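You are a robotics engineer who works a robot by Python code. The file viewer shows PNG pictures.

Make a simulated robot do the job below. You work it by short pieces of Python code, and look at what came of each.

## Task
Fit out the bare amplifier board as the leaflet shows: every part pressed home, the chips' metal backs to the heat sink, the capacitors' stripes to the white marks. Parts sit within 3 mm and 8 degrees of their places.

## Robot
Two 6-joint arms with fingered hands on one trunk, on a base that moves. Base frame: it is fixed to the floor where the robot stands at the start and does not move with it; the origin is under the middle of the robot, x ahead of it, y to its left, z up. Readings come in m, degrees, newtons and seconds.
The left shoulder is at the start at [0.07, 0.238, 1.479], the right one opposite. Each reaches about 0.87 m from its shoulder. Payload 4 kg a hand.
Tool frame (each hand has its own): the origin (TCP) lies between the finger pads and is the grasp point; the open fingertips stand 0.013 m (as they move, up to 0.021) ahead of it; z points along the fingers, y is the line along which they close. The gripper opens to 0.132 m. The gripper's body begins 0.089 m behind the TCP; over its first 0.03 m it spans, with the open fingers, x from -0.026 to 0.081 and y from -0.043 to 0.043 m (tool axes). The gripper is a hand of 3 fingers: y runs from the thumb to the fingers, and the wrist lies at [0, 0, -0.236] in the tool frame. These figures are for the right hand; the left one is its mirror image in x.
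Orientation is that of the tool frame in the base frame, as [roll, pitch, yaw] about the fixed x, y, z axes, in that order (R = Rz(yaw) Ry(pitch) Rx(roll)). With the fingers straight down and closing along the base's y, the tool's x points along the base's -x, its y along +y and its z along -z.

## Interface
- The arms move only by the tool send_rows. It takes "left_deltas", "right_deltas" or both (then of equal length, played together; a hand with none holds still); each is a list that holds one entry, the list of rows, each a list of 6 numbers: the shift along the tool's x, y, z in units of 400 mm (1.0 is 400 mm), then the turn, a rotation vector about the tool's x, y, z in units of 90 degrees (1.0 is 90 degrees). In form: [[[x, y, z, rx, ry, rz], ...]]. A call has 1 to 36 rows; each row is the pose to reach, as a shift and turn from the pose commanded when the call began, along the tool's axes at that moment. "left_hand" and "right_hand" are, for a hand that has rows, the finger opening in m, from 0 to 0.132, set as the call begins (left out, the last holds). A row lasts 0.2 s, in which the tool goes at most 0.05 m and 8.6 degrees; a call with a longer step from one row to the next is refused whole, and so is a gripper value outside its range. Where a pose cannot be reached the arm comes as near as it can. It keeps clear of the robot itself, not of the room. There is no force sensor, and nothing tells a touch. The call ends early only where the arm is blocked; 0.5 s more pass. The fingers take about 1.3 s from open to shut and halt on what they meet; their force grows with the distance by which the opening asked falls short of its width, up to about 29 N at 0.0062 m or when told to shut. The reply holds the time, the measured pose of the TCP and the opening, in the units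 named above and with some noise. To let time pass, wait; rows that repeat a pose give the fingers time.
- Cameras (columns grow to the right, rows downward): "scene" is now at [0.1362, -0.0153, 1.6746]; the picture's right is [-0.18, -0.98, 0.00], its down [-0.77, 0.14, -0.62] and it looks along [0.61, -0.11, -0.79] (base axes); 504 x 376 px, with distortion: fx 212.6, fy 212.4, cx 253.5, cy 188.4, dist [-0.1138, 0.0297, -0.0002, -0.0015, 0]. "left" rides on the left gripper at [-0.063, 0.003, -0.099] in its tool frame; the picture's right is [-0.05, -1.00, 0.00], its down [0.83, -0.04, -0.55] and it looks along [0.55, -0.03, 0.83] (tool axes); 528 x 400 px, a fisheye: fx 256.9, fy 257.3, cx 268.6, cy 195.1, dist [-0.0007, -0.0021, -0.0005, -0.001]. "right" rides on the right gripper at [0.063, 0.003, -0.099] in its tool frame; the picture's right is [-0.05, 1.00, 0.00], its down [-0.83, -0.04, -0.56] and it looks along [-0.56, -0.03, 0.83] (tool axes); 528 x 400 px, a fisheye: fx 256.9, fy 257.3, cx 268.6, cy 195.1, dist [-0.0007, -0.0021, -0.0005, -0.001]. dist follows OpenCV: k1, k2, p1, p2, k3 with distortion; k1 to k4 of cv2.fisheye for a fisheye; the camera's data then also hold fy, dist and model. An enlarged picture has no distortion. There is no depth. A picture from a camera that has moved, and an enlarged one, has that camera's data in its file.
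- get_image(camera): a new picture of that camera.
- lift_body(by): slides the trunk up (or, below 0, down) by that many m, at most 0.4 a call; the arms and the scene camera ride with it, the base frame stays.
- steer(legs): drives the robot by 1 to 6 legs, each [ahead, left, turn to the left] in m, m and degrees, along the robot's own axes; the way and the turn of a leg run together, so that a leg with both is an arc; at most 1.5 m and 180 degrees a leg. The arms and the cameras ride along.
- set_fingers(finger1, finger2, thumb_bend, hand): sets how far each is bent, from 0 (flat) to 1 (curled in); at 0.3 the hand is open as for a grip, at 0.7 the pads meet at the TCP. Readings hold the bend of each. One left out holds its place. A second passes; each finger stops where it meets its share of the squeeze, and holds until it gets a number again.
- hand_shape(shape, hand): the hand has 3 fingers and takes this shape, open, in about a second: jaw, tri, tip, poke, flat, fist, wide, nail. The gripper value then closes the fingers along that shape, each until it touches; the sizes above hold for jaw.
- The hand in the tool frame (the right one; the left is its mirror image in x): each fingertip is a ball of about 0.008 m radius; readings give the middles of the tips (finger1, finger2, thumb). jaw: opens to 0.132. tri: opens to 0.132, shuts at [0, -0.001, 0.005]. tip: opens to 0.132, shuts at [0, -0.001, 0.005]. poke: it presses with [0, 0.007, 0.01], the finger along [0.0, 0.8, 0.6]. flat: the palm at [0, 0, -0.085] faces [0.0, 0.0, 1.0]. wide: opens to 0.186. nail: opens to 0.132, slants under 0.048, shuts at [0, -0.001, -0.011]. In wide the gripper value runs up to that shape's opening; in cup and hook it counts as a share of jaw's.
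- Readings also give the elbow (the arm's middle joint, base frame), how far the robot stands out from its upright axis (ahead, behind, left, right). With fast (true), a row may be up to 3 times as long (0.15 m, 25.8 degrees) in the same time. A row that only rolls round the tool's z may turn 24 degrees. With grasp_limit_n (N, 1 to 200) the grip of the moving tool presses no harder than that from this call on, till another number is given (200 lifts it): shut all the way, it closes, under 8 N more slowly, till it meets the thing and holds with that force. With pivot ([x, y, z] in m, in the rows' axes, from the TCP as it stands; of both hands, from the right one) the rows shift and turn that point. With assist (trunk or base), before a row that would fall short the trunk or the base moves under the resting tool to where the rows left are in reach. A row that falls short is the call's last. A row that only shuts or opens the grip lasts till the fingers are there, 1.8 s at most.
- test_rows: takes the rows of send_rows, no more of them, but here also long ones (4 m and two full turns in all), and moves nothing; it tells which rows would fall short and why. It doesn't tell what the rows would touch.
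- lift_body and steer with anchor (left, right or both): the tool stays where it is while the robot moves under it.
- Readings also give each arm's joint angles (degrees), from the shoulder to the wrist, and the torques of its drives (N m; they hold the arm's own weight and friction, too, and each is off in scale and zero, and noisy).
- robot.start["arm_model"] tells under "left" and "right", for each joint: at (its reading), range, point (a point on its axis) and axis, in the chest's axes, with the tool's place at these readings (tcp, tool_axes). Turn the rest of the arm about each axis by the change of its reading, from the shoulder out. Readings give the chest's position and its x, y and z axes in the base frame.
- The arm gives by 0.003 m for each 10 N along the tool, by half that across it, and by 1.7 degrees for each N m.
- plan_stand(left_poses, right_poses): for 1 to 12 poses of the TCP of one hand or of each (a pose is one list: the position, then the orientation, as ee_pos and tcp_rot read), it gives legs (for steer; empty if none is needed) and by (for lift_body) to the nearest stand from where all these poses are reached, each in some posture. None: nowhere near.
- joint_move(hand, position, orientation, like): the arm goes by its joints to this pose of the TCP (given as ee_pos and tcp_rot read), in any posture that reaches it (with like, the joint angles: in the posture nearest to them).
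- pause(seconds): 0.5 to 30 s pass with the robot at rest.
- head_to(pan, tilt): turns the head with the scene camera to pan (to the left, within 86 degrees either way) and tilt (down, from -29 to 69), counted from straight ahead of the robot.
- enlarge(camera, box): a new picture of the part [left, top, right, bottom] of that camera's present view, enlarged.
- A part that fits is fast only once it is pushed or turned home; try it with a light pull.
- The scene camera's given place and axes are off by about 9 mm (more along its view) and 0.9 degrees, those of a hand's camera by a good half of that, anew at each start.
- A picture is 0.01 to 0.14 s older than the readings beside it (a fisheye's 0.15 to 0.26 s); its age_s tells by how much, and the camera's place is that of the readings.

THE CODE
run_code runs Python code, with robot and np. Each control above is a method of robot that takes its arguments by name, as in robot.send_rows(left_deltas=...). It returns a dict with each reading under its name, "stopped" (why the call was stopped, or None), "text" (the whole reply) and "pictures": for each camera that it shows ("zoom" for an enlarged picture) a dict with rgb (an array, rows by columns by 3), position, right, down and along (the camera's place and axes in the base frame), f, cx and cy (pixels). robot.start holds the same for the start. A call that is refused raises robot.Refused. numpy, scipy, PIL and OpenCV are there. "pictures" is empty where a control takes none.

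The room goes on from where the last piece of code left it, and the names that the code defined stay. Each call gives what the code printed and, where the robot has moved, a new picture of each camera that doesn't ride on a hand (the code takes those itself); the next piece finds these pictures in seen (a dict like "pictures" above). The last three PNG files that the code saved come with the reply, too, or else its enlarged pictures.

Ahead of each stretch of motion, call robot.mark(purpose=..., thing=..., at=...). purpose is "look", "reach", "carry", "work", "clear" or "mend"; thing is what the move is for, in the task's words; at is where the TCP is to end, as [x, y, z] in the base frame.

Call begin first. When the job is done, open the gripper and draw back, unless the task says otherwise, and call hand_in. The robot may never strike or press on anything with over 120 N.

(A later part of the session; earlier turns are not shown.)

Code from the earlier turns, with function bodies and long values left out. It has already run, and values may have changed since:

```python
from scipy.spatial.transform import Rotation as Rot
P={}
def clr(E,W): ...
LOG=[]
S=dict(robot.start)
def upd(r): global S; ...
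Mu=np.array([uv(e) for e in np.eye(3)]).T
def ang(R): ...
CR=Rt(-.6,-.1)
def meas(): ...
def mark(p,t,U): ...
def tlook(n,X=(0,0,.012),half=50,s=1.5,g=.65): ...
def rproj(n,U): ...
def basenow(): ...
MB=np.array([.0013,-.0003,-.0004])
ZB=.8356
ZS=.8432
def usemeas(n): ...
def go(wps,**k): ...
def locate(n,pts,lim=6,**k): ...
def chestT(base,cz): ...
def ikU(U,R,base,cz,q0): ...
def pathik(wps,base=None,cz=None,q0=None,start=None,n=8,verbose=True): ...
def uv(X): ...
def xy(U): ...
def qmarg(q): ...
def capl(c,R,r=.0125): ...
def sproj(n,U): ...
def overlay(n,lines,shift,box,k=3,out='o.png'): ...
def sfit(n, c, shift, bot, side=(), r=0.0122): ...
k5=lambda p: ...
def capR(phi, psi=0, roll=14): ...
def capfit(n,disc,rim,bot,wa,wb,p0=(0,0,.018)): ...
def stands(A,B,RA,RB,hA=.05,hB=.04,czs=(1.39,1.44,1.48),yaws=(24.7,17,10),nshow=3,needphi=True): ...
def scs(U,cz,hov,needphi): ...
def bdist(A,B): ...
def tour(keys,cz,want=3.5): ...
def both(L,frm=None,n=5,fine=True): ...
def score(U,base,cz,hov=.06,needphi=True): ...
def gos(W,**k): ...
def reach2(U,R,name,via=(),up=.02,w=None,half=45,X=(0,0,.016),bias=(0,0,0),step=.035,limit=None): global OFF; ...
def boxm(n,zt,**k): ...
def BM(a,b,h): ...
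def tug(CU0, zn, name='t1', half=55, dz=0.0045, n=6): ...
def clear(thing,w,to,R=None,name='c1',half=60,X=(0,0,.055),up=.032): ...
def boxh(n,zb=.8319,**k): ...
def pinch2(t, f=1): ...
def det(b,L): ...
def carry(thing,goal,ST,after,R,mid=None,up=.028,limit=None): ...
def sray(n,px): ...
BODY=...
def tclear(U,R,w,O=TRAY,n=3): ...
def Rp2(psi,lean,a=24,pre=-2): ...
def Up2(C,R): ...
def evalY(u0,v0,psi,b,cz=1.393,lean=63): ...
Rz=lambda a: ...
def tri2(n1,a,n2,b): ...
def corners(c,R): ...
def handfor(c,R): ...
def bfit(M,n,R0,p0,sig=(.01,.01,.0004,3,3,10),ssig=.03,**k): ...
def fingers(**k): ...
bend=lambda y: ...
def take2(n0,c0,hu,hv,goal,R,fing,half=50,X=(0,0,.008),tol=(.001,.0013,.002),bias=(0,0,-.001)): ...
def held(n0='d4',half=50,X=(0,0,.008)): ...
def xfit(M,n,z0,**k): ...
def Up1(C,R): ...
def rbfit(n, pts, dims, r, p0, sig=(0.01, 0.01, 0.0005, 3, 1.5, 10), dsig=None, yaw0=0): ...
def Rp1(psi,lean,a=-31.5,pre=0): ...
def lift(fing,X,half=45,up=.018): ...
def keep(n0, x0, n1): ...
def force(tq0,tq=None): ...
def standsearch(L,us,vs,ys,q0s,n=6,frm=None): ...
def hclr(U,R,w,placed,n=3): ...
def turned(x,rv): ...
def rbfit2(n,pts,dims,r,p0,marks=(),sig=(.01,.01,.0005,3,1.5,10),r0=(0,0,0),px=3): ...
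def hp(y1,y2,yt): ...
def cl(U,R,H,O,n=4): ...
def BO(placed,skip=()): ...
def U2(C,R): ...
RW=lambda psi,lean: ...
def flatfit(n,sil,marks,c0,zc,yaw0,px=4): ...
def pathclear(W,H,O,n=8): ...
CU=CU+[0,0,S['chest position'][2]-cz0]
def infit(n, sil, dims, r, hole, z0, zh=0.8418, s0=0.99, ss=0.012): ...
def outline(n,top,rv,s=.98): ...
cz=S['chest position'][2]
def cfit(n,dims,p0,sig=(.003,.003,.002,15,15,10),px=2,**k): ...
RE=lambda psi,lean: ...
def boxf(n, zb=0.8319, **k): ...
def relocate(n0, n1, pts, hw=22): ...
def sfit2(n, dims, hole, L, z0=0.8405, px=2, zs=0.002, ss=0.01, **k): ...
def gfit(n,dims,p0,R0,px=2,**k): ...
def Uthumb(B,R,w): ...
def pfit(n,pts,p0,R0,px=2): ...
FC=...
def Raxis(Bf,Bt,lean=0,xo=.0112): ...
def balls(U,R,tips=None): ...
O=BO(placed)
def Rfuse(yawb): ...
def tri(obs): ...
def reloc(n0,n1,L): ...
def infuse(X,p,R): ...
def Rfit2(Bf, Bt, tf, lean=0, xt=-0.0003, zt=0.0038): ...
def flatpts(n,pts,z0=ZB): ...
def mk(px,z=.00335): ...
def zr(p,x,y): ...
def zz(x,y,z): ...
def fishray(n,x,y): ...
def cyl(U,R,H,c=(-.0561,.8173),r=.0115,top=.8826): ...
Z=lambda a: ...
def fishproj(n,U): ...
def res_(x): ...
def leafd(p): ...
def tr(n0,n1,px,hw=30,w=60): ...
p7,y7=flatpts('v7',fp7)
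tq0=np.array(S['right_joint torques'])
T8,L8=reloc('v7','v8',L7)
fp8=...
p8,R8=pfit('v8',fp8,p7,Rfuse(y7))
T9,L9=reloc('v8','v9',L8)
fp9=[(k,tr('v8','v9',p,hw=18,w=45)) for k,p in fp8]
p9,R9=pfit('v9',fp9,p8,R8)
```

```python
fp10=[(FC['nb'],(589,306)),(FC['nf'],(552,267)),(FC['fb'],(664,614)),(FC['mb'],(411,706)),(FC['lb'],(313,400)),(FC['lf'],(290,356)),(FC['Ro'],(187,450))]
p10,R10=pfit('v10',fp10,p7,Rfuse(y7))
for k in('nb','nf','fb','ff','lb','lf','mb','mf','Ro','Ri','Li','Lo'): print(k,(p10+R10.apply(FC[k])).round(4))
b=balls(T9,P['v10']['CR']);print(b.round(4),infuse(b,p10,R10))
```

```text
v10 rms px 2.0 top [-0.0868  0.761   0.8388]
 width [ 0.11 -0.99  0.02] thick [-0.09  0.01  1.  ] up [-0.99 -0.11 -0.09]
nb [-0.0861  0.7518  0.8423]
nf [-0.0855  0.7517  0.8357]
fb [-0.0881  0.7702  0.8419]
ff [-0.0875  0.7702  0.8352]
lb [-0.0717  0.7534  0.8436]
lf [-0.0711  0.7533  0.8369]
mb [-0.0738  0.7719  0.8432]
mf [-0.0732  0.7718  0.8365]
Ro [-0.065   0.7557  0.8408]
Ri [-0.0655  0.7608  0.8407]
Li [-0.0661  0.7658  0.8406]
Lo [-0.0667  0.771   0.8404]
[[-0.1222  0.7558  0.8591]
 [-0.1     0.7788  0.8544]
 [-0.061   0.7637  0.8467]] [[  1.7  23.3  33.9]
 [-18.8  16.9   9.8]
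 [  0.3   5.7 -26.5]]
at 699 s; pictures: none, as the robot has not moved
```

```python
LC=np.array([-.136,.70,1.11]);LB=np.array([-.136,.568,.822])
def segd(a,b,c,d,n=40):
    A=np.linspace(a,b,n);B=np.linspace(c,d,n);return np.linalg.norm(A[:,None]-B[None],axis=2).min()
def leafclr(U,R,q0):
    q,e,E,W=ikU(U,R,basenow(),cz,q0);return q,e,min(segd(W,E,LC,LB),segd(W,E,LC,LC-[.3,0,0])),min(segd(U,W,LC,LB),segd(U,W,LC,LC-[.3,0,0])),W
q0=np.array(S['right_joint angles'],float)
print('now',leafclr(T9,CR,q0))
ax=np.array([np.cos(np.radians(6.3)),np.sin(np.radians(6.3)),0])
for fx in(.012,-.012):
  for zf in(1.5,3,4.5):
    for ln in(0,-6,-12,-18):
        Bt=np.array([-.0595,.7640,ZB+.0105]);Bf=Bt-ax*.0362;Bf[2]=ZB+zf/1000
        U_,R_,yt=Rfit2(Bf,Bt,(fx,.0165,.005),lean=ln,zt=.0043)
        q,e,d1,d2,W=leafclr(U_,R_,q0);b=balls(U_,R_,[[-fx,.02 if fx>0 else .04,.005]])
        H=np.vstack([hp(.02 if fx>0 else .04,.02,-.021),BODY])
        print(fx,zf,ln,'zaxis',(Mu@R_)[:,2].round(2),q.round(0),'forearm',round(d1,3),'hand',round(d2,3),'idle',b.round(4)[0],'C2',cyl(U_,R_,H),round(yt,4))
```

```text
now (array([ 30.5119,  -1.3933,   0.    ,  45.1791,   9.7247, -69.9619, -58.3252]), np.float64(3.1678181051482406e-13), np.float64(0.12500064227413263), np.float64(0.12537864627712259), array([-0.0316,  0.7654,  1.0866]))
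0.012 1.5 0 zaxis [ 0.22  0.02 -0.97] [ 49.  -9.   0.  11. -18. -65. -32.] forearm 0.046 hand 0.057 idle [-0.0936  0.7842  0.8381] C2 31.0 -0.0187
0.012 1.5 -6 zaxis [ 0.23 -0.08 -0.97] [ 49.  -8.   0.  11. -13. -67. -35.] forearm 0.059 hand 0.067 idle [-0.093   0.7841  0.8357] C2 30.6 -0.0187
0.012 1.5 -12 zaxis [ 0.24 -0.18 -0.95] [ 50.  -6.   0.  11.  -9. -70. -37.] forearm 0.071 hand 0.079 idle [-0.0924  0.7838  0.8333] C2 30.4 -0.0187
0.012 1.5 -18 zaxis [ 0.24 -0.28 -0.93] [ 50.  -5.   0.  11.  -6. -72. -38.] forearm 0.082 hand 0.09 idle [-0.0917  0.7832  0.831 ] C2 28.0 -0.0187
0.012 3 0 zaxis [ 0.18  0.02 -0.98] [ 49.  -8.   0.  11. -16. -64. -33.] forearm 0.053 hand 0.062 idle [-0.0935  0.7842  0.8395] C2 31.0 -0.0184
0.012 3 -6 zaxis [ 0.19 -0.08 -0.98] [ 50.  -7.   0.  11. -11. -67. -36.] forearm 0.065 hand 0.074 idle [-0.093   0.7841  0.837 ] C2 30.6 -0.0184
0.012 3 -12 zaxis [ 0.2  -0.19 -0.96] [ 50.  -6.   0.  11.  -7. -69. -38.] forearm 0.077 hand 0.085 idle [-0.0925  0.7838  0.8346] C2 30.5 -0.0184
0.012 3 -18 zaxis [ 0.21 -0.29 -0.93] [ 50.  -5.   0.  11.  -4. -72. -40.] forearm 0.088 hand 0.095 idle [-0.0919  0.7832  0.8323] C2 28.3 -0.0184
0.012 4.5 0 zaxis [ 0.14  0.02 -0.99] [ 49.  -7.   0.  11. -13. -63. -35.] forearm 0.06 hand 0.069 idle [-0.0934  0.7842  0.8408] C2 30.9 -0.0181
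0.012 4.5 -6 zaxis [ 0.15 -0.09 -0.98] [ 50.  -6.   0.  11.  -9. -66. -37.] forearm 0.072 hand 0.08 idle [-0.093   0.7841  0.8383] C2 30.6 -0.0181
0.012 4.5 -12 zaxis [ 0.16 -0.19 -0.97] [ 50.  -5.   0.  11.  -5. -69. -39.] forearm 0.084 hand 0.091 idle [-0.0926  0.7837  0.8359] C2 30.6 -0.0181
0.012 4.5 -18 zaxis [ 0.17 -0.29 -0.94] [ 50.  -4.   0.  11.  -1. -71. -41.] forearm 0.094 hand 0.102 idle [-0.0921  0.7831  0.8335] C2 28.7 -0.0181
-0.012 1.5 0 zaxis [ 0.22  0.02 -0.97] [ 48.  -9.   0.  11. -19. -66. -69.] forearm 0.04 hand 0.051 idle [-0.1065  0.7285  0.8338] C2 24.4 -0.0189
-0.012 1.5 -6 zaxis [ 0.23 -0.08 -0.97] [ 49.  -8.   0.  11. -14. -68. -72.] forearm 0.052 hand 0.062 idle [-0.1073  0.7286  0.8369] C2 20.3 -0.0189
-0.012 1.5 -12 zaxis [ 0.24 -0.18 -0.95] [ 50.  -7.   0.  11. -10. -71. -74.] forearm 0.064 hand 0.073 idle [-0.1081  0.729   0.8399] C2 16.0 -0.0189
-0.012 1.5 -18 zaxis [ 0.24 -0.28 -0.93] [ 50.  -6.   0.  11.  -6. -74. -75.] forearm 0.076 hand 0.084 idle [-0.1089  0.7298  0.8428] C2 11.7 -0.0189
-0.012 3 0 zaxis [ 0.18  0.02 -0.98] [ 49.  -9.   0.  11. -16. -65. -71.] forearm 0.047 hand 0.057 idle [-0.1065  0.7284  0.8359] C2 24.4 -0.0186
-0.012 3 -6 zaxis [ 0.19 -0.08 -0.98] [ 49.  -7.   0.  11. -12. -68. -73.] forearm 0.059 hand 0.068 idle [-0.1072  0.7285  0.839 ] C2 20.3 -0.0186
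-0.012 3 -12 zaxis [ 0.2  -0.19 -0.96] [ 50.  -6.   0.  11.  -7. -70. -75.] forearm 0.071 hand 0.079 idle [-0.1079  0.729   0.842 ] C2 16.1 -0.0186
-0.012 3 -18 zaxis [ 0.21 -0.29 -0.93] [ 50.  -5.   0.  11.  -4. -73. -77.] forearm 0.083 hand 0.09 idle [-0.1086  0.7298  0.845 ] C2 11.8 -0.0186
-0.012 4.5 0 zaxis [ 0.14  0.02 -0.99] [ 49.  -8.   0.  11. -14. -64. -72.] forearm 0.054 hand 0.063 idle [-0.1065  0.7284  0.838 ] C2 24.5 -0.0183
-0.012 4.5 -6 zaxis [ 0.15 -0.09 -0.98] [ 49.  -7.   0.  11.  -9. -67. -75.] forearm 0.066 hand 0.075 idle [-0.1071  0.7285  0.8411] C2 20.5 -0.0183
-0.012 4.5 -12 zaxis [ 0.16 -0.19 -0.97] [ 50.  -6.   0.  11.  -5. -70. -77.] forearm 0.078 hand 0.086 idle [-0.1076  0.729   0.8442] C2 16.3 -0.0183
-0.012 4.5 -18 zaxis [ 0.17 -0.29 -0.94] [ 50.  -5.   0.  11.  -2. -73. -79.] forearm 0.089 hand 0.097 idle [-0.1082  0.7298  0.8472] C2 12.0 -0.0183
at 699 s; pictures: none, as the robot has not moved
```

```python
OFF=T9-CU
for fx in(.012,-.012):
  for zf in(4,6,8,10):
    for ln in(6,0,-6):
        Bt=np.array([-.0605,.7638,ZB+.0108]);Bf=Bt-ax*.0362;Bf[2]=ZB+zf/1000
        U_,R_,yt=Rfit2(Bf,Bt,(fx,.0145,.005),lean=ln,zt=.0043)
        q,e,d1,d2,W=leafclr(U_,R_,q0);t=go([(U_-OFF,R_)],test=True)
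        print(fx,zf,ln,'zaxis',(Mu@R_)[:,2].round(2),q.round(0),round(e,1),'forearm',round(d1,3),t[:110].replace('\n',' '))
print(S['chest position'],[ (l['clock'],l['chest position'][2]) for l in LOG[-40::4]])
```

```text
0.012 4 6 zaxis [ 0.15  0.12 -0.98] [ 45.  -9.   0.  18. -20. -64. -32.] 0.0 forearm 0.043 every row is in reach right fingertips at the last pose, as now bent (base frame): [[0.709, 0.318, 0.837], [0.
0.012 4 0 zaxis [ 0.16  0.02 -0.99] [ 49.  -8.   0.  11. -15. -63. -34.] 10.9 forearm 0.054 right hand would fall short: row 6, 7 (row 6: the arm is stretched; short by 0.003 m and 4.0 degrees; the last
0.012 4 -6 zaxis [ 0.18 -0.09 -0.98] [ 50.  -7.   0.  11. -10. -66. -37.] 23.4 forearm 0.067 right hand would fall short: row 5, 6, 7, 8 (row 5: the arm is stretched; short by 0.003 m and 5.0 degrees; th
0.012 6 6 zaxis [ 0.1   0.12 -0.99] [ 38.  -8.   0.  30. -16. -67. -36.] 0.0 forearm 0.054 every row is in reach right fingertips at the last pose, as now bent (base frame): [[0.709, 0.318, 0.84], [0.7
0.012 6 0 zaxis [ 0.11  0.01 -0.99] [ 49.  -7.   0.  11. -11. -63. -36.] 5.7 forearm 0.064 every row is in reach right fingertips at the last pose, as now bent (base frame): [[0.709, 0.318, 0.839], [0.
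0.012 6 -6 zaxis [ 0.12 -0.09 -0.99] [ 50.  -6.   0.  11.  -7. -65. -39.] 18.5 forearm 0.076 right hand would fall short: row 5, 6, 7 (row 5: the arm is stretched; short by 0.004 m and 6.0 degrees; the l
0.012 8 6 zaxis [ 0.05  0.11 -0.99] [ 35.  -7.   0.  36. -13. -69. -38.] 0.0 forearm 0.064 every row is in reach right fingertips at the last pose, as now bent (base frame): [[0.709, 0.318, 0.843], [0.
0.012 8 0 zaxis [ 0.06  0.01 -1.  ] [ 49.  -6.   0.  11.  -8. -62. -38.] 0.8 forearm 0.074 every row is in reach right fingertips at the last pose, as now bent (base frame): [[0.709, 0.318, 0.842], [0.
0.012 8 -6 zaxis [ 0.07 -0.1  -0.99] [ 50.  -5.   0.  11.  -4. -65. -41.] 14.0 forearm 0.086 right hand would fall short: row 5, 6, 7 (row 5: the arm is stretched; short by 0.003 m and 3.0 degrees; the l
0.012 10 6 zaxis [-0.01  0.1  -0.99] [ 33.  -6.   0.  41.  -9. -69. -41.] 0.0 forearm 0.076 every row is in reach right fingertips at the last pose, as now bent (base frame): [[0.709, 0.318, 0.847], [0.
0.012 10 0 zaxis [ 0.  0. -1.] [ 42.  -5.   0.  25.  -4. -68. -42.] 0.0 forearm 0.085 every row is in reach right fingertips at the last pose, as now bent (base frame): [[0.709, 0.318, 0.846], [0.
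0.012 10 -6 zaxis [ 0.01 -0.1  -0.99] [ 50.  -4.   0.  11.   0. -64. -43.] 9.8 forearm 0.096 right hand would fall short: row 5, 6 (row 5: the arm is stretched; short by 0.003 m and 3.0 degrees; the last
-0.012 4 6 zaxis [ 0.15  0.12 -0.98] [ 38. -10.   0.  30. -21. -69. -72.] 0.0 forearm 0.038 every row is in reach right fingertips at the last pose, as now bent (base frame): [[0.675, 0.296, 0.834], [0.
-0.012 4 0 zaxis [ 0.16  0.02 -0.99] [ 49.  -9.   0.  11. -15. -65. -71.] 4.6 forearm 0.048 every row is in reach right fingertips at the last pose, as now bent (base frame): [[0.675, 0.297, 0.837], [0.
-0.012 4 -6 zaxis [ 0.18 -0.09 -0.98] [ 49.  -7.   0.  11. -11. -67. -74.] 16.6 forearm 0.06 right hand would fall short: row 6, 7, 8, 9 (row 6: the arm is stretched; short by 0.002 m and 7.0 degrees; th
-0.012 6 6 zaxis [ 0.1   0.12 -0.99] [ 34.  -9.   0.  37. -17. -70. -75.] 0.0 forearm 0.049 every row is in reach right fingertips at the last pose, as now bent (base frame): [[0.675, 0.296, 0.837], [0.
-0.012 6 0 zaxis [ 0.11  0.01 -0.99] [ 46.  -8.   0.  17. -12. -67. -74.] 0.0 forearm 0.058 every row is in reach right fingertips at the last pose, as now bent (base frame): [[0.675, 0.297, 0.84], [0.7
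-0.012 6 -6 zaxis [ 0.12 -0.09 -0.99] [ 49.  -6.   0.  11.  -7. -67. -76.] 11.6 forearm 0.07 right hand would fall short: row 6, 7, 8, 9 (row 6: the arm is stretched; short by 0.001 m and 3.0 degrees; th
-0.012 8 6 zaxis [ 0.05  0.11 -0.99] [ 31.  -8.   0.  42. -13. -71. -77.] 0.0 forearm 0.06 every row is in reach right fingertips at the last pose, as now bent (base frame): [[0.675, 0.297, 0.84], [0.7
-0.012 8 0 zaxis [ 0.06  0.01 -1.  ] [ 40.  -7.   0.  29.  -9. -71. -78.] 0.0 forearm 0.069 every row is in reach right fingertips at the last pose, as now bent (base frame): [[0.675, 0.297, 0.843], [0.
-0.012 8 -6 zaxis [ 0.07 -0.1  -0.99] [ 50.  -5.   0.  11.  -4. -66. -79.] 7.0 forearm 0.08 right hand would fall short: row 7, 8 (row 7: the arm is stretched; short by 0.001 m and 3.0 degrees; the last
-0.012 10 6 zaxis [-0.01  0.1  -0.99] [ 29.  -7.   0.  46. -10. -71. -79.] 0.0 forearm 0.071 every row is in reach right fingertips at the last pose, as now bent (base frame): [[0.675, 0.297, 0.843], [0.
-0.012 10 0 zaxis [ 0.  0. -1.] [ 36.  -6.   0.  35.  -5. -72. -80.] 0.0 forearm 0.08 every row is in reach right fingertips at the last pose, as now bent (base frame): [[0.675, 0.297, 0.846], [0.
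-0.012 10 -6 zaxis [ 0.01 -0.1  -0.99] [ 49.  -4.   0.  11.  -0. -65. -81.] 2.7 forearm 0.091 every row is in reach right fingertips at the last pose, as now bent (base frame): [[0.675, 0.297, 0.849], [0.
[0.1811, -0.001, 1.4529] [(635.5, 1.4526), (643.1, 1.4526), (647.1, 1.4536), (651.6, 1.4536), (656.6, 1.4536), (664.6, 1.4536), (674.0, 1.4536), (678.9, 1.4529), (686.6, 1.4529), (694.3, 1.4529)]
at 699 s; pictures: scene
```

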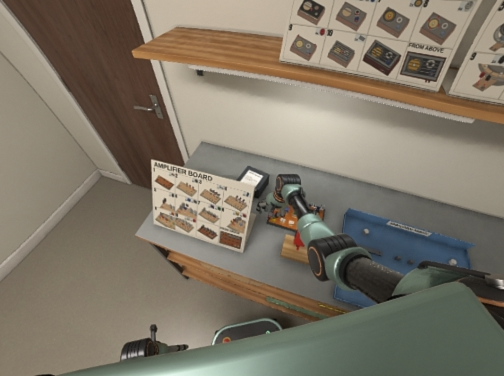

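```python
tt=np.array([.0002,-.0215,.0042]);Bt0=T9+Mu@P['v10']['CR']@tt;print(Bt0)
Bf=np.array([-.0947,.7648,ZB+.008]);Ug,Rg,yt=Rfit2(Bf,Bt0,(-.012,.010,.005),lean=.5,zt=.0042);print(ang(Rg),yt)
def about(Bw,R0,R1,f0,f1,n,T0C,shift=np.zeros(3)):
    d=Rot.from_matrix(R1@R0.T).as_rotvec();out=[]
    for f in np.linspace(f0,f1,n+1)[1:]:
        R=Rot.from_rotvec(d*f).as_matrix()@R0;out.append((Bw+shift*(f-f0)/(f1-f0)-Mu@R@tt-T0C,R))
    return out
R00=CR.copy();OFF=T9-CU;Bc=CU+OFF+Mu@CR@tt
gos(about(Bc,R00,Rg,0,.45,4,OFF,np.array([-.0004,0,0])),n=6,hold=2,blend=.0005)
tlook('v11',X=(0,-.002,.015),half=50,s=2);usemeas('v11');print(S['right_fingertips'],S['right_joint torques'],meas()[0]+MB+Mu@CR@tt)
```

```text
[-0.0606  0.7637  0.8468]
[-71.8985   2.875   -3.3006] -0.022209060804076773
cmd [-0.0843  0.7647  0.8494] meas-cmd mm [ 0.2 -2.   4.3] ang [-84.1   -4.05   3.52] w 0.0484 q [33.8, -4.0, 0.0, 40.6, 1.2, -72.3, -64.1] t 700.3
[[0.0124, 0.0406, 0.005], [-0.0121, 0.0196, 0.005], [0.0002, -0.0211, 0.0044]] [10.64, -0.33, 0.28, 5.44, 0.26, -0.13, 0.01] [-0.0617  0.7644  0.8473]
at 700 s; pictures: scene, v11.png
```

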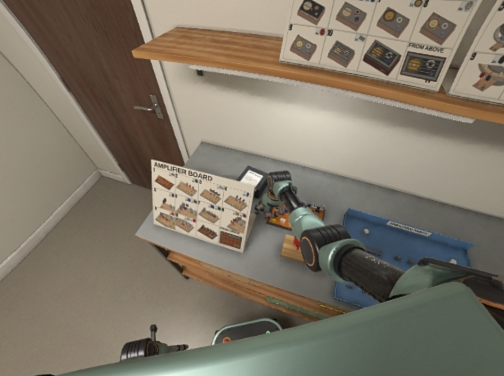

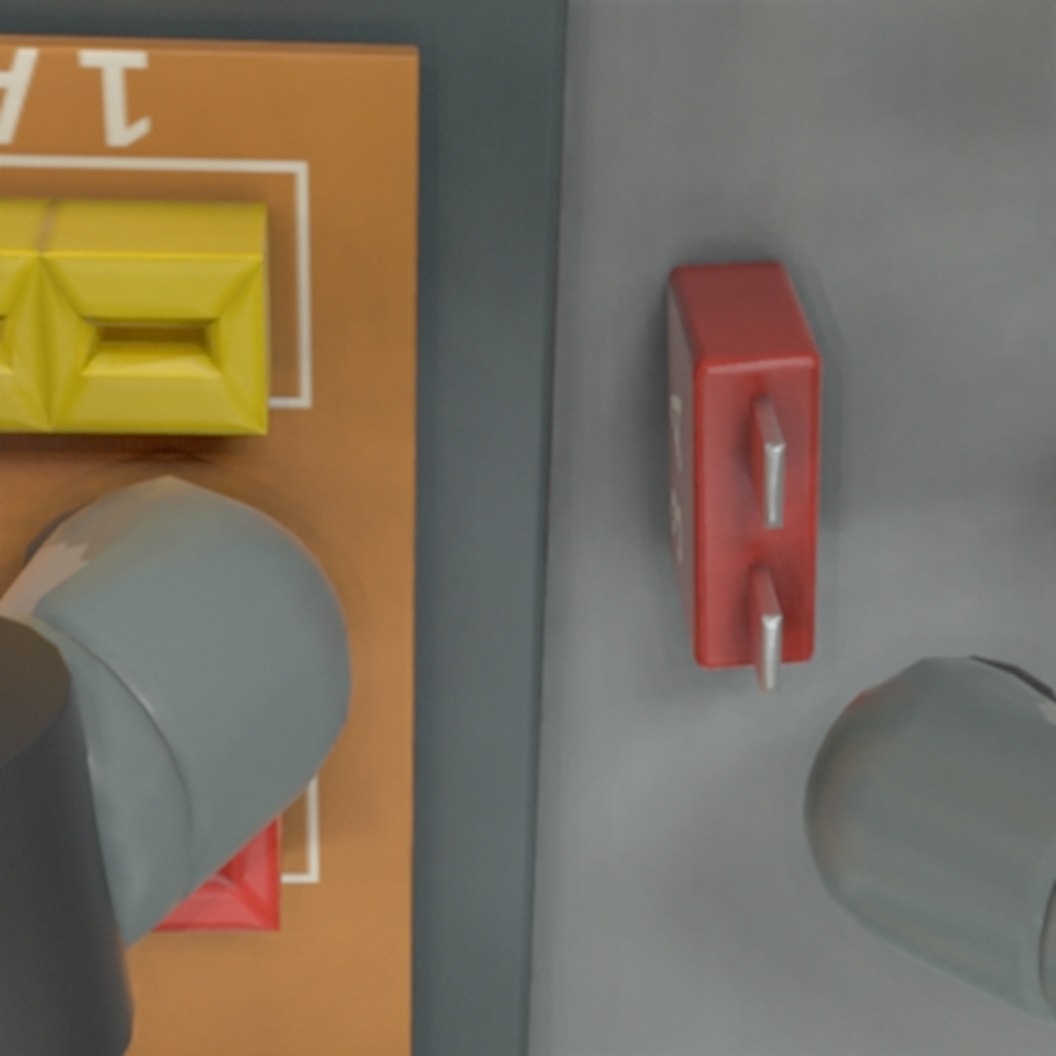

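```python
tlook('v12',X=(0,-.002,.015),half=50,s=2);usemeas('v12')
L12=[((-.0701,.7421,ZB),(303,166)),((-.0701,.7552,ZB),(307,403)),((-.0703,.7851,ZB),(315,877)),((-.0683,.7534,ZS),(268,435)),((-.0683,.7443,ZS),(266,254)),((-.0578,.7443,ZS),(42,252)),((-.0578,.7535,ZS),(52,432)),((-.0684,.7836,ZS),(281,931))]
T12=locate('v12',L12);P['v12']['T']=T12
# upside down: up=-z; width axis toward the robot; thick = up x width
up=np.array([0,0,-1.]);wd=np.array([0,-1.,0]);th=np.cross(up,wd);print(th);R0=Rot.from_matrix(np.c_[wd,th,up])
fpU=[(FC['nb'],(782,262)),(FC['nf'],(668,266)),(FC['lb'],(822,356)),(FC['lf'],(695,360)),(FC['mb'],(815,662)),(FC['mf'],(695,668)),(FC['Ro'],(776,442)),(FC['Ri'],(773,528)),(FC['Li'],(772,614)),(FC['Lo'],(769,691))]
pU,RU=pfit('v12',fpU,[-.094,.76,.822],R0)
for k in FC: print(k,(pU+RU.apply(FC[k])).round(4),rproj('v12',pU+RU.apply(FC[k])-T12).round(0))
```

```text
v12 TCP in board frame [-0.0829  0.7619  0.8532] minus reading [-0.2 -0.5  0. ] minus cmd [ 1.4 -2.7  3.9] rms 1.8
[-1. -0. -0.]
v12 rms px 2.0 top [-0.0948  0.7621  0.8197]
 width [ 0.07 -1.   -0.  ] thick [-1.   -0.07 -0.  ] up [ 0.  0. -1.]
nb [-0.0975  0.7526  0.8197] [[783. 261.]]
nf [-0.0908  0.753   0.8197] [[668. 266.]]
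fb [-0.0988  0.7711  0.8197] [[777. 548.]]
ff [-0.0921  0.7716  0.8197] [[670. 554.]]
lb [-0.0975  0.7525  0.8342] [[820. 356.]]
lf [-0.0908  0.753   0.8342] [[696. 362.]]
mb [-0.0988  0.7711  0.8342] [[812. 660.]]
mf [-0.0921  0.7715  0.8342] [[696. 667.]]
Lo [-0.0954  0.7697  0.8409] [[770. 697.]]
Li [-0.095   0.7645  0.8409] [[772. 613.]]
Ri [-0.0947  0.7595  0.8409] [[774. 529.]]
Ro [-0.0943  0.7543  0.8409] [[775. 438.]]
at 700 s; pictures: v12.png
```

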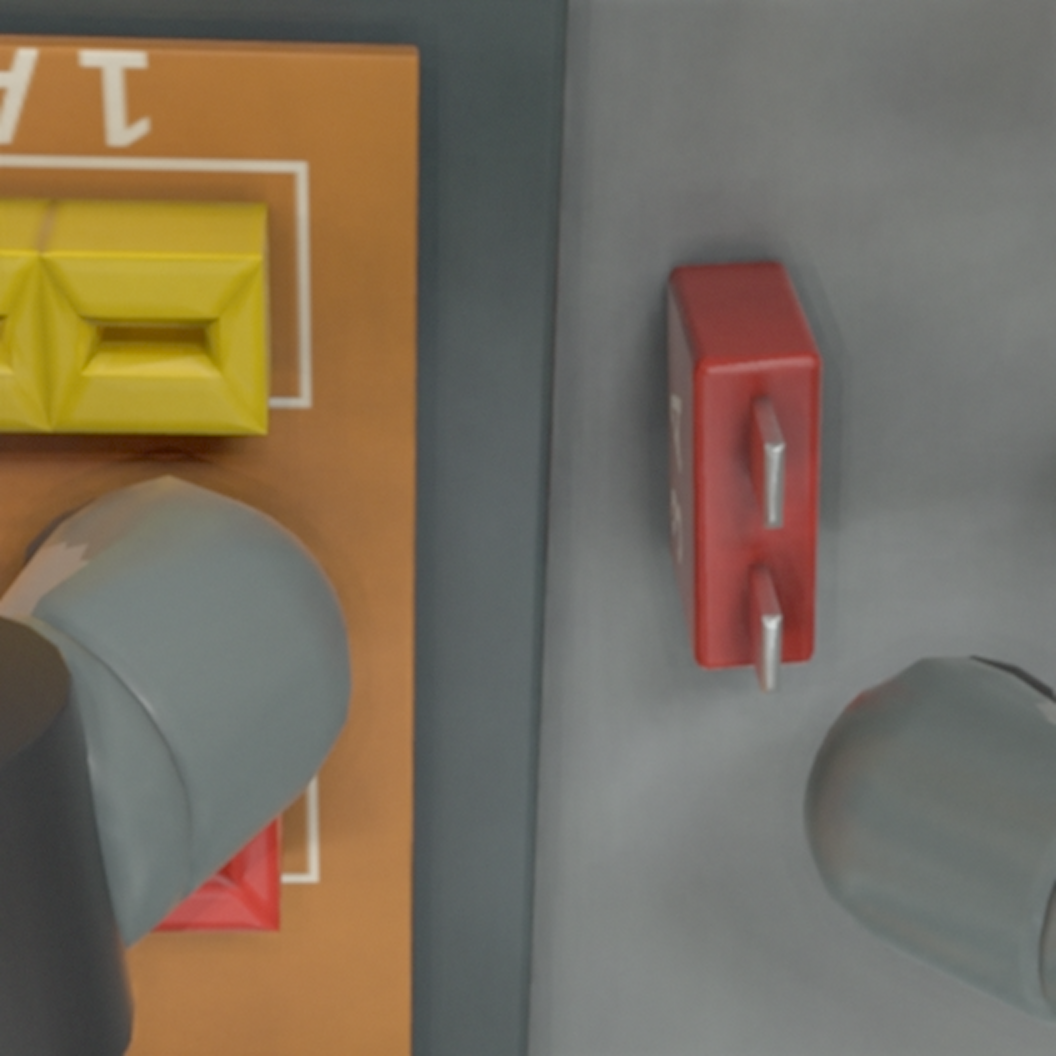

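```python
TZ=.820;zc=TZ+.0117
near=np.r_[(pU+RU.apply([.0093+.0074,0,0]))[:2],zc];far=np.r_[(pU+RU.apply([-.0093-.0074,0,0]))[:2],zc];print(near,far)
Y=lambda a: Mu.T@Rot.from_euler('y',a,degrees=True).as_matrix()@Mu
b0=basenow()
def ikp(U,R,c,q0,b=None):
    q,e,E,W=ikU(U,R,b0 if b is None else b,c,np.array(q0,float));return q,f'{q.round(0)} e{e:.0f} clr{clr(E,W):.3f} leaf{min(segd(W,E,LC,LB),segd(U,W,LC,LB)):.3f}'
for c in(1.453,1.42,1.393):
  print('cz',c)
  for nm,Bf,Bt,fx,sg,q7 in(('b',near,far,.012,1,-130),('c',far,near,-.012,-1,10)):
    for a1 in(0,6):
        U_,R_,yt=Rfit2(Bf,Bt,(fx,.0155,.005),lean=sg*a1,zt=.004)
        print(' ',nm,a1,(Mu@R_)[:,2].round(2),ikp(U_,R_,c,[35,0,0,40,0,-70,q7])[1])
    U_,R_,yt=Rfit2(Bf,Bt,(fx,.0155,.005),lean=0,zt=.004)
    for hu in(.36,.4215,.4827):
      for a2 in((40,) if nm=='b' else (45,58)):
        q=[10,20,0,50,20,-80,q7]
        for a in(0,a2/2,a2): q,s_=ikp([hu,.572,.845],Y(a)@Z(-4)@R_,c,q)
        print('     lay',hu,a2,s_)
  for hu in(.36,.4215,.4827): print('  regrip',hu,ikp([hu,.572,.839],RE(0,-62),c,[0,10,0,70,0,-40,-160])[1],ikp([hu,.572,.839],RE(15,-62),c,[0,10,0,70,0,-40,-160])[1])
  print('  insert',ikp([-.058,.779,.86],RE(-90,28),c,[20,0,0,60,0,-60,-80])[1])
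```

```text
[-0.0936  0.7454  0.8317] [-0.0959  0.7787  0.8317]
cz 1.453
  b 0 [ 0.   -0.03 -1.  ] [  48.   -6.    0.   11.   -4.  -59. -126.] e11 clr0.007 leaf0.073
  b 6 [-0.1  -0.04 -0.99] [  48.   -4.    0.   11.    4.  -57. -131.] e4 clr0.028 leaf0.093
     lay 0.36 40 [ -38.   50.    0.   66.  122.  -55. -194.] e0 clr0.311 leaf0.496
     lay 0.4215 40 [ -34.   51.    0.   52.  126.  -64. -204.] e0 clr0.366 leaf0.558
     lay 0.4827 40 [ -17.   49.    0.   21.  118.  -80. -218.] e0 clr0.352 leaf0.619
  c 0 [-0.    0.03 -1.  ] [ 48.  -7.   0.  11.  -7. -57.  14.] e2 clr0.000 leaf0.064
  c 6 [-0.11  0.02 -0.99] [ 38.  -5.   0.  28.   0. -62.   9.] e0 clr0.023 leaf0.086
     lay 0.36 45 [-37.  48.   0.  61. 130. -58. -65.] e0 clr0.328 leaf0.496
     lay 0.36 58 [-19.  41.   0.  32. 128. -82. -78.] e0 clr0.327 leaf0.496
     lay 0.4215 45 [-30.  48.   0.  44. 131. -69. -73.] e0 clr0.374 leaf0.558
     lay 0.4215 58 [ -9.  43.   0.  11. 123. -90. -87.] e15 clr0.313 leaf0.558
     lay 0.4827 45 [-11.  47.   0.  11. 120. -84. -86.] e8 clr0.333 leaf0.619
     lay 0.4827 58 [-13.  47.   0.  11. 126. -89. -88.] e40 clr0.337 leaf0.619
  regrip 0.36 [ -11.    6.    0.   70.  -45.  -97. -161.] e0 clr0.018 leaf0.292 [ -19.    4.    0.   77.  -55.  -86. -166.] e0 clr0.072 leaf0.311
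  regrip 0.4215 [ -15.   13.    0.   72.  -38.  -94. -160.] e0 clr0.036 leaf0.352 [ -23.   11.    0.   78.  -48.  -84. -165.] e0 clr0.085 leaf0.369
  regrip 0.4827 [ -19.   20.    0.   71.  -31.  -89. -159.] e0 clr0.084 leaf0.413 [ -27.   19.    0.   77.  -41.  -80. -162.] e0 clr0.122 leaf0.429
  insert [ 15. -10.   0.  63. -28. -57. -69.] e0 clr0.033 leaf0.078
cz 1.42
  b 0 [ 0.   -0.03 -1.  ] [  45.   -7.    0.   22.   -4.  -69. -126.] e0 clr0.002 leaf0.073
  b 6 [-0.1  -0.04 -0.99] [  38.   -5.    0.   35.    3.  -72. -130.] e0 clr0.026 leaf0.094
     lay 0.36 40 [ -47.   58.    0.   75.  132.  -49. -194.] e0 clr0.311 leaf0.496
     lay 0.4215 40 [ -45.   58.    0.   62.  136.  -59. -203.] e0 clr0.369 leaf0.558
     lay 0.4827 40 [ -35.   55.    0.   42.  132.  -72. -211.] e0 clr0.394 leaf0.619
  c 0 [-0.    0.03 -1.  ] [ 37.  -8.   0.  36.  -7. -73.  12.] e0 clr-0.002 leaf0.065
  c 6 [-0.11  0.02 -0.99] [ 33.  -6.   0.  44.  -0. -73.   9.] e0 clr0.023 leaf0.087
     lay 0.36 45 [-46.  55.   0.  71. 139. -52. -65.] e0 clr0.328 leaf0.496
     lay 0.36 58 [-32.  47.   0.  50. 138. -75. -73.] e0 clr0.354 leaf0.496
     lay 0.4215 45 [-42.  55.   0.  56. 140. -64. -71.] e0 clr0.382 leaf0.558
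     lay 0.4215 58 [ -9.  45.   0.  11. 124. -95. -86.] e0 clr0.304 leaf0.558
     lay 0.4827 45 [-28.  52.   0.  31. 133. -80. -79.] e0 clr0.377 leaf0.619
     lay 0.4827 58 [-14.  49.   0.  11. 127. -94. -87.] e26 clr0.328 leaf0.619
  regrip 0.36 [ -14.    7.    0.   80.  -45. -101. -165.] e0 clr0.018 leaf0.292 [ -22.    4.    0.   87.  -54.  -90. -171.] e0 clr0.072 leaf0.311
  regrip 0.4215 [ -19.   15.    0.   82.  -37.  -99. -164.] e0 clr0.036 leaf0.352 [ -27.   13.    0.   88.  -46.  -88. -168.] e0 clr0.085 leaf0.369
  regrip 0.4827 [ -23.   23.    0.   81.  -28.  -95. -161.] e0 clr0.084 leaf0.413 [ -31.   21.    0.   87.  -37.  -85. -164.] e0 clr0.122 leaf0.429
  insert [ 14. -11.   0.  71. -27. -63. -72.] e0 clr0.028 leaf0.078
cz 1.393
  b 0 [ 0.   -0.03 -1.  ] [  40.   -7.    0.   38.   -5.  -79. -127.] e0 clr0.002 leaf0.074
  b 6 [-0.1  -0.04 -0.99] [  35.   -5.    0.   45.    2.  -79. -130.] e0 clr0.026 leaf0.095
     lay 0.36 40 [ -57.   67.    0.   82.  146.  -44. -199.] e0 clr0.311 leaf0.496
     lay 0.4215 40 [ -55.   65.    0.   69.  148.  -54. -206.] e0 clr0.371 leaf0.558
     lay 0.4827 40 [ -46.   61.    0.   52.  143.  -67. -210.] e0 clr0.409 leaf0.619
  c 0 [-0.    0.03 -1.  ] [ 35.  -8.   0.  46.  -8. -80.  11.] e0 clr-0.002 leaf0.066
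  c 6 [-0.11  0.02 -0.99] [ 31.  -6.   0.  52.  -1. -79.   9.] e0 clr0.023 leaf0.087
     lay 0.36 45 [-55.  63.   0.  78. 150. -48. -68.] e0 clr0.328 leaf0.496
     lay 0.36 58 [-40.  52.   0.  59. 145. -70. -72.] e0 clr0.357 leaf0.496
     lay 0.4215 45 [-52.  61.   0.  64. 151. -59. -73.] e0 clr0.384 leaf0.558
     lay 0.4215 58 [-30.  51.   0.  39. 140. -85. -77.] e0 clr0.367 leaf0.558
     lay 0.4827 45 [-41.  57.   0.  44. 144. -74. -77.] e0 clr0.403 leaf0.619
     lay 0.4827 58 [-14.  50.   0.  11. 128. -98. -86.] e15 clr0.321 leaf0.619
  regrip 0.36 [ -16.    8.    0.   87.  -45. -105. -169.] e0 clr0.018 leaf0.292 [ -25.    5.    0.   94.  -54.  -93. -175.] e0 clr0.072 leaf0.311
  regrip 0.4215 [ -21.   17.    0.   89.  -35. -103. -166.] e0 clr0.036 leaf0.352 [ -30.   14.    0.   95.  -44.  -92. -171.] e0 clr0.085 leaf0.369
  regrip 0.4827 [ -26.   25.    0.   88.  -26.  -99. -162.] e0 clr0.084 leaf0.413 [ -34.   24.    0.   94.  -35.  -89. -166.] e0 clr0.122 leaf0.429
  insert [ 13. -12.   0.  77. -27. -67. -75.] e0 clr0.025 leaf0.078
at 700 s; pictures: none, as the robot has not moved
```

```python
off=np.array([-.0005,0,0])
Uk,Rk,yt=Rfit2(far+off,near+off+[0,0,.0003],(-.012,.0135,.005),lean=-10,zt=.0042);print(Uk,ang(Rk),yt)
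O['ledge']=((-.0837,.7288,.8),(.16,.89,.828));O['board']=((-.076,.7363,.8),(.15,.885,.8356));O['fuse']=((-.0988,.7526,.8),(-.0908,.7716,.841))
H=np.vstack([hp(.0406,.0196,-.0211),BODY]);print(cl(Uk,Rk,H,O,6),ikp(Uk,Rk,cz,[35,0,0,40,0,-70,10])[1])
OFF=T12-CU+[.0008,.0005,0]
W=[(CU+[0,0,.009],CR),(Uk-OFF+[0,0,.024],Rk),(Uk-OFF+[0,0,.014],Rk)]
print(pathclear([(u+OFF,r) for u,r in W],H,O));pathik([(u+OFF,r) for u,r in W])
mark('mend','red fuse',Uk)
gos(W,n=19,hold=2,blend=.004,limit=4)
tlook('x1',X=(-.004,0,.016),half=50,s=2);usemeas('x1');print(S['right_fingertips'],meas()[0]+MB,CU+OFF)
```

```text
[-0.1009  0.7615  0.8375] [-155.1757  -13.5696    3.1758] -0.017774754569848797
leafB:0.0#80 ledge:1.8#0 fuse:1.9#0 board:5.5#3 A1:12.2#5 C2:21.9#57 [ 37.  -4.   0.  31.   6. -63.   5.] e0 clr0.039 leaf0.102
[(0.0, 'leafB:0.0#79'), (0.0, 'leafB:0.0#79'), (0.0, 'leafB:0.0#79')]
 at [-0.082  0.762  0.862] q [ 34.  -4.   0.  41.   1. -73. -64.] err 0.0 clr 0.037 elbow [0.101 0.517 1.207]
 at [-0.101  0.761  0.862] q [ 33.  -4.   0.  42.   5. -70.   6.] err 0.0 clr 0.039 elbow [0.104 0.512 1.203]
 at [-0.101  0.761  0.852] q [ 34.  -4.   0.  38.   6. -67.   6.] err 0.0 clr 0.039 elbow [0.101 0.517 1.207]
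 min [ 33.  -4.   0.  34.   1. -73. -64.] max [ 37.  -4.   0.  42.   6. -67.   6.] maxstep 9.0 err 0.0 clr 0.035
cmd [-0.103   0.7637  0.8476] meas-cmd mm [ 0.6 -1.8  3.1] ang [-155.42  -13.33    3.27] w 0.048 q [32.4, -4.0, 0.0, 41.8, 5.2, -68.7, 6.2] t 704.6
[[0.0124, 0.0406, 0.005], [-0.0121, 0.0196, 0.005], [0.0003, -0.0207, 0.0047]] [-0.1011  0.7616  0.8504] [-0.1009  0.7615  0.8515]
at 705 s; pictures: scene, x1.png
```

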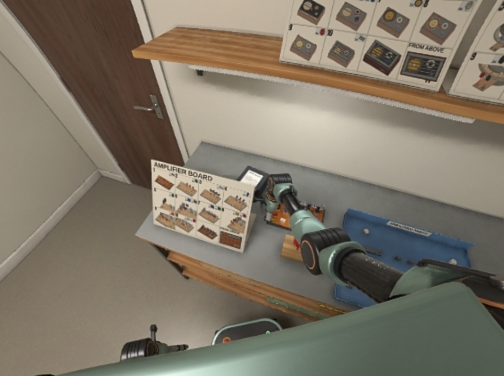

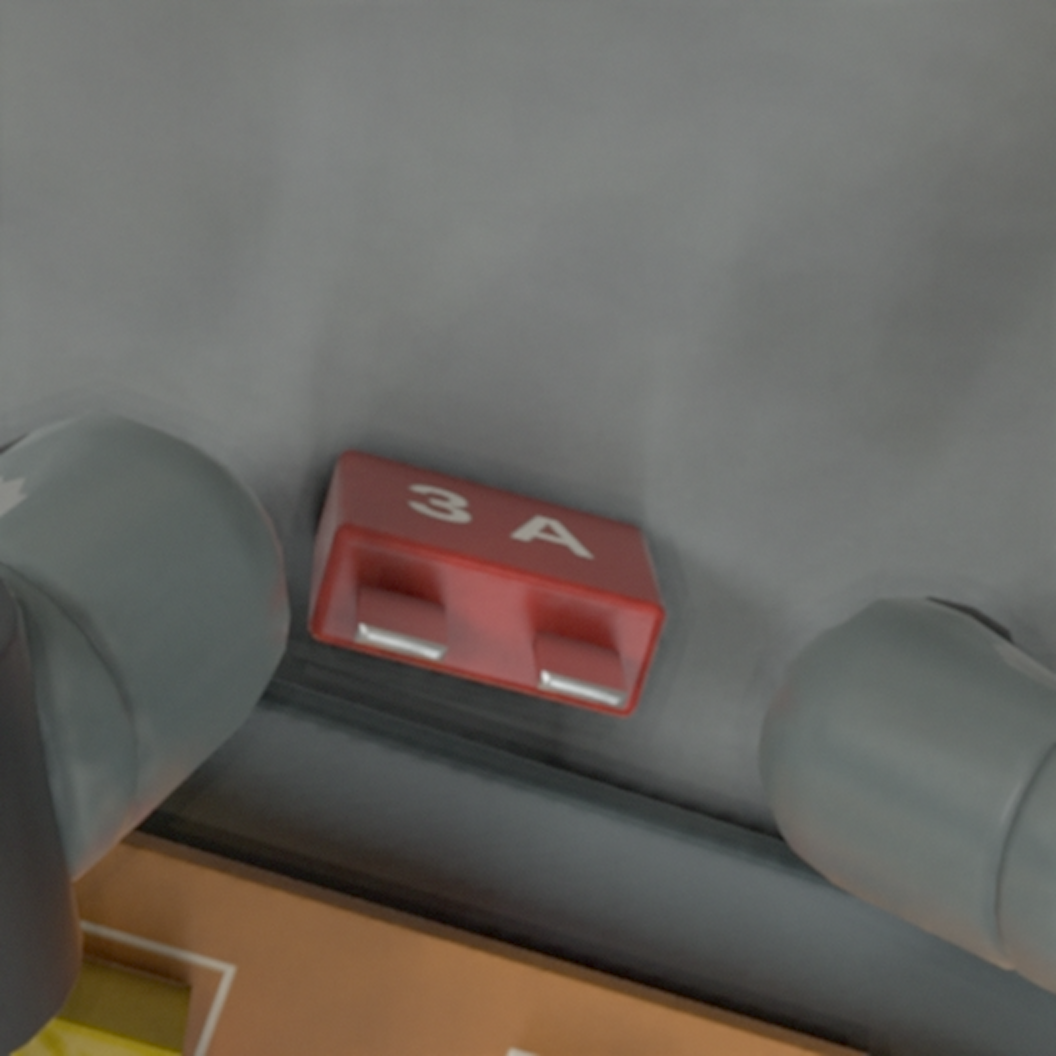

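```python
fpx=[(FC['nb'],(341,449)),(FC['fb'],(641,527)),(FC['lb'],(339,522)),(FC['mb'],(669,606)),(FC['lf'],(304,638)),(FC['mf'],(631,719)),(FC['Ro'],(357,631)),(FC['Ri'],(443,653)),(FC['Li'],(540,679)),(FC['Lo'],(625,701))]
Lx=[(tuple(pU+RU.apply(k)),p) for k,p in fpx]+[((-.0701,.7552,ZB),(231,968)),((-.0703,.7726,ZB),(512,1051)),((-.0683,.7535,ZB),(190,987))]
Tx=locate('x1',Lx,lim=9);P['x1']['T']=Tx
print((rproj('x1',np.array([a for a,b in Lx])-Tx)-np.array([b for a,b in Lx])).round(0).T)
pX,RX=pfit('x1',fpx,pU,RU)
d=Uk-Tx;print(d)
gos([CU+d+[0,0,.0008]],n=5,hold=2)
tlook('x2',X=(-.004,0,.016),half=50,s=2);usemeas('x2');print(S['right_fingertips'],S['right_joint torques'],meas()[0]+MB)
```

```text
x1 TCP in board frame [-0.1009  0.7609  0.8508] minus reading [ 0.2 -0.7  0.4] minus cmd [ 2.1 -2.8  3.2] rms 2.8
[[ 3.  0.  1. -5.  5. -3. -6.  3. -4.  4. -1.  0.  2.]
 [-3. -0.  1.  4. -4. -2. -2.  1. -1.  1.  3.  1.  1.]]
x1 rms px 2.7 top [-0.095   0.7619  0.8208]
 width [ 0.08 -1.    0.  ] thick [-1.   -0.08 -0.01] up [ 0.01  0.   -1.  ]
[ 0.      0.0006 -0.0133]
cmd [-0.103   0.7643  0.8352] meas-cmd mm [ 1.3 -1.1  5.5] ang [-155.4   -13.23    3.33] w 0.048 q [34.5, -3.8, 0.0, 36.0, 5.7, -65.1, 5.7] t 706.1
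[[0.0124, 0.0406, 0.005], [-0.0121, 0.0196, 0.005], [0.0003, -0.0207, 0.0047]] [10.86, -0.6, 0.24, 5.37, 0.21, 0.11, 0.04] [-0.1004  0.7628  0.8402]
at 706 s; pictures: scene, x2.png
```

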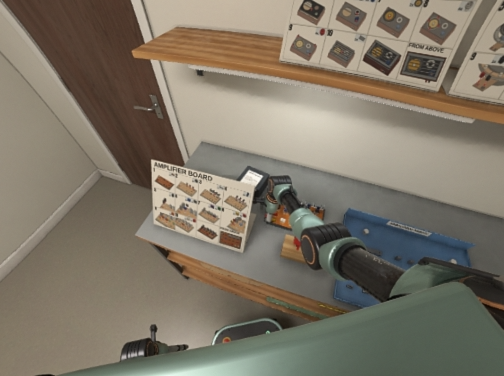

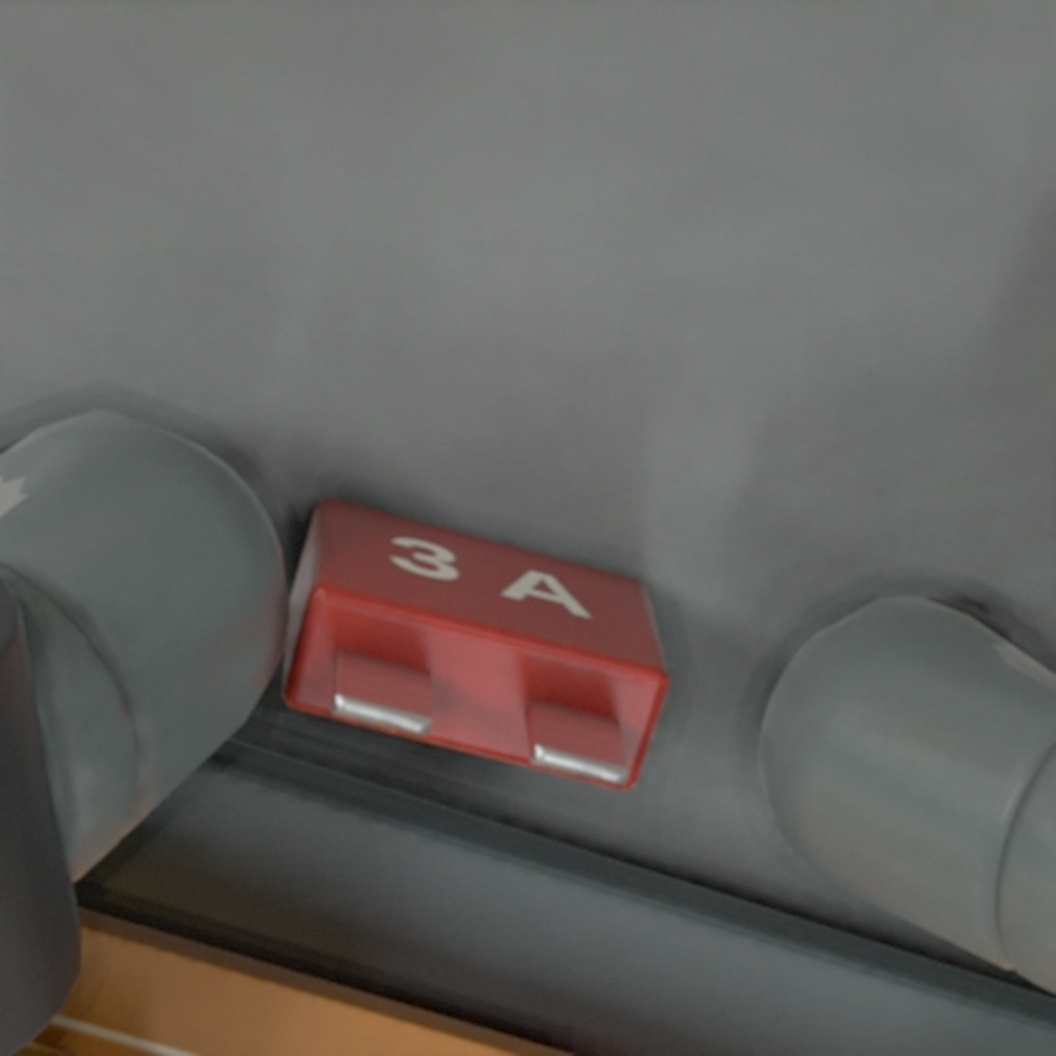

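```python
fp2=[(FC['nb'],(318,497)),(FC['fb'],(642,576)),(FC['lb'],(315,583)),(FC['mb'],(673,674)),(FC['lf'],(278,708)),(FC['mf'],(632,791)),(FC['Ro'],(333,703)),(FC['Ri'],(428,729)),(FC['Li'],(530,757)),(FC['Lo'],(626,779))]
pM=(pU+pX)/2
T2=locate('x2',[(tuple(pM+RU.apply(k)),p) for k,p in fp2]);P['x2']['T']=T2
for tips in (S['right_fingertips'],[[.012,.04,.005],[-.012,.0135,.005],[0,-.0178,.0042]]):
    b=balls(T2,P['x2']['CR'],tips);print(b.round(4),infuse(b[1:],pM,RU))
```

```text
x2 TCP in board frame [-0.1004  0.7621  0.8389] minus reading [-0.1 -0.7 -1.3] minus cmd [ 2.6 -2.1  3.7] rms 3.1
[[-0.1288  0.7942  0.8389]
 [-0.0983  0.785   0.8336]
 [-0.0932  0.7431  0.8327]] [[-23.2   1.8 -13.3]
 [ 18.9  -0.4 -12.6]]
[[-0.1282  0.7938  0.8388]
 [-0.0959  0.7794  0.8331]
 [-0.094   0.7459  0.8334]] [[-17.5  -0.2 -12.9]
 [ 16.1   0.2 -13.2]]
at 706 s; pictures: none, as the robot has not moved
```

```python
tq0=np.array(S['right_joint torques'])
gos([CU+[-.0002,-.0008,-.0018]],n=2,hold=2)
tlook('x3',X=(-.004,0,.016),half=50,s=2);usemeas('x3');print(S['right_fingertips'],S['right_joint torques'],force(tq0))
fp3=[(k,tr('x2','x3',p,hw=18,w=45)) for k,p in fp2]
T3=locate('x3',[(tuple(pM+RU.apply(k)),p) for k,p in fp3]);P['x3']['T']=T3
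for tips in (S['right_fingertips'],[[.012,.04,.005],[-.012,.0135,.005],[0,-.0178,.0042]]):
    b=balls(T3,P['x3']['CR'],tips);print(b.round(4),infuse(b[1:],pM,RU))
```

```text
cmd [-0.1032  0.7635  0.8334] meas-cmd mm [ 1.5 -0.2  4.2] ang [-155.37  -13.28    3.2 ] w 0.0477 q [35.0, -3.8, 0.0, 34.6, 5.7, -64.3, 5.7] t 707.0
[[0.0124, 0.0406, 0.005], [-0.0121, 0.0196, 0.005], [-0.0005, -0.0209, 0.0045]] [11.31, -1.56, 0.22, 4.95, 0.24, 0.17, 0.04] [-1.1 -0.3 -0. ]
x3 TCP in board frame [-0.1008  0.7621  0.8368] minus reading [-0.5 -0.9 -0.4] minus cmd [ 2.4 -1.4  3.4] rms 3.3
[[-0.1292  0.7941  0.8367]
 [-0.0987  0.7849  0.8314]
 [-0.0928  0.7432  0.8307]] [[-23.2   2.2 -11.1]
 [ 18.8  -0.9 -10.5]]
[[-0.1286  0.7937  0.8366]
 [-0.0963  0.7793  0.831 ]
 [-0.0944  0.7459  0.8313]] [[-17.4   0.2 -10.7]
 [ 16.1   0.6 -11.1]]
at 707 s; pictures: scene, x3.png
```

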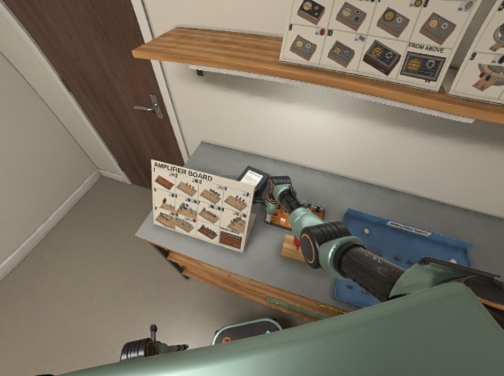

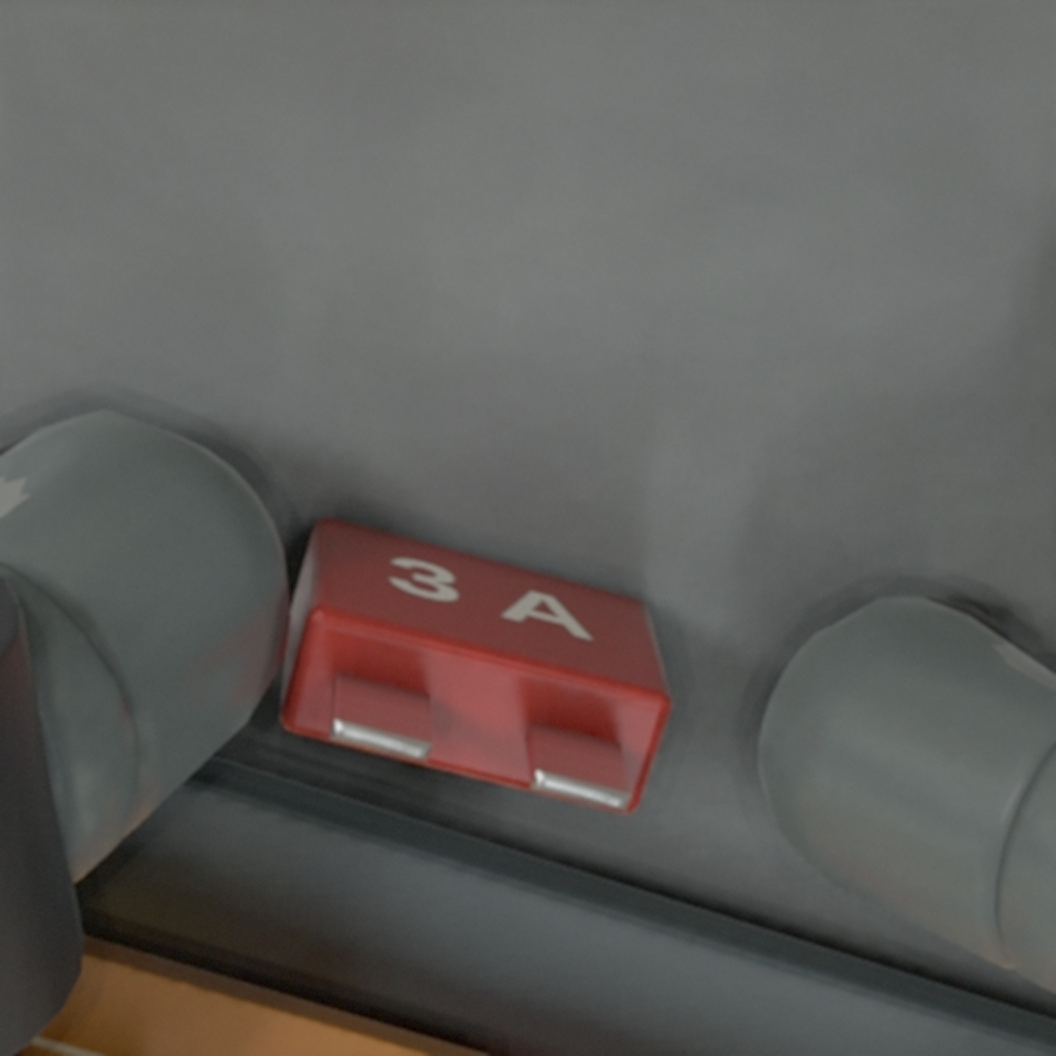

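```python
gos([CU+[0,0,.0007]],n=1,hold=0,quiet=True)
fingers(finger2=.69,thumb_bend=.652)
upd(robot.pause(seconds=.5));print(S['right_fingertips'],S['right_bend'],force(tq0))
tlook('x4',X=(-.004,0,.016),half=50,s=2);usemeas('x4')
```

```text
tips [[0.0124, 0.0406, 0.005], [-0.0118, 0.0146, 0.0062], [-0.0001, -0.0179, 0.004]] [0.5, 0.65, 0.65] w 0.0448 t 708.7
[[0.0124, 0.0406, 0.005], [-0.0118, 0.0146, 0.0062], [0.0001, -0.0164, 0.0035]] [0.5, 0.66, 0.64] [-0.4 -0.6  0.3]
at 709 s; pictures: scene, x4.png
```

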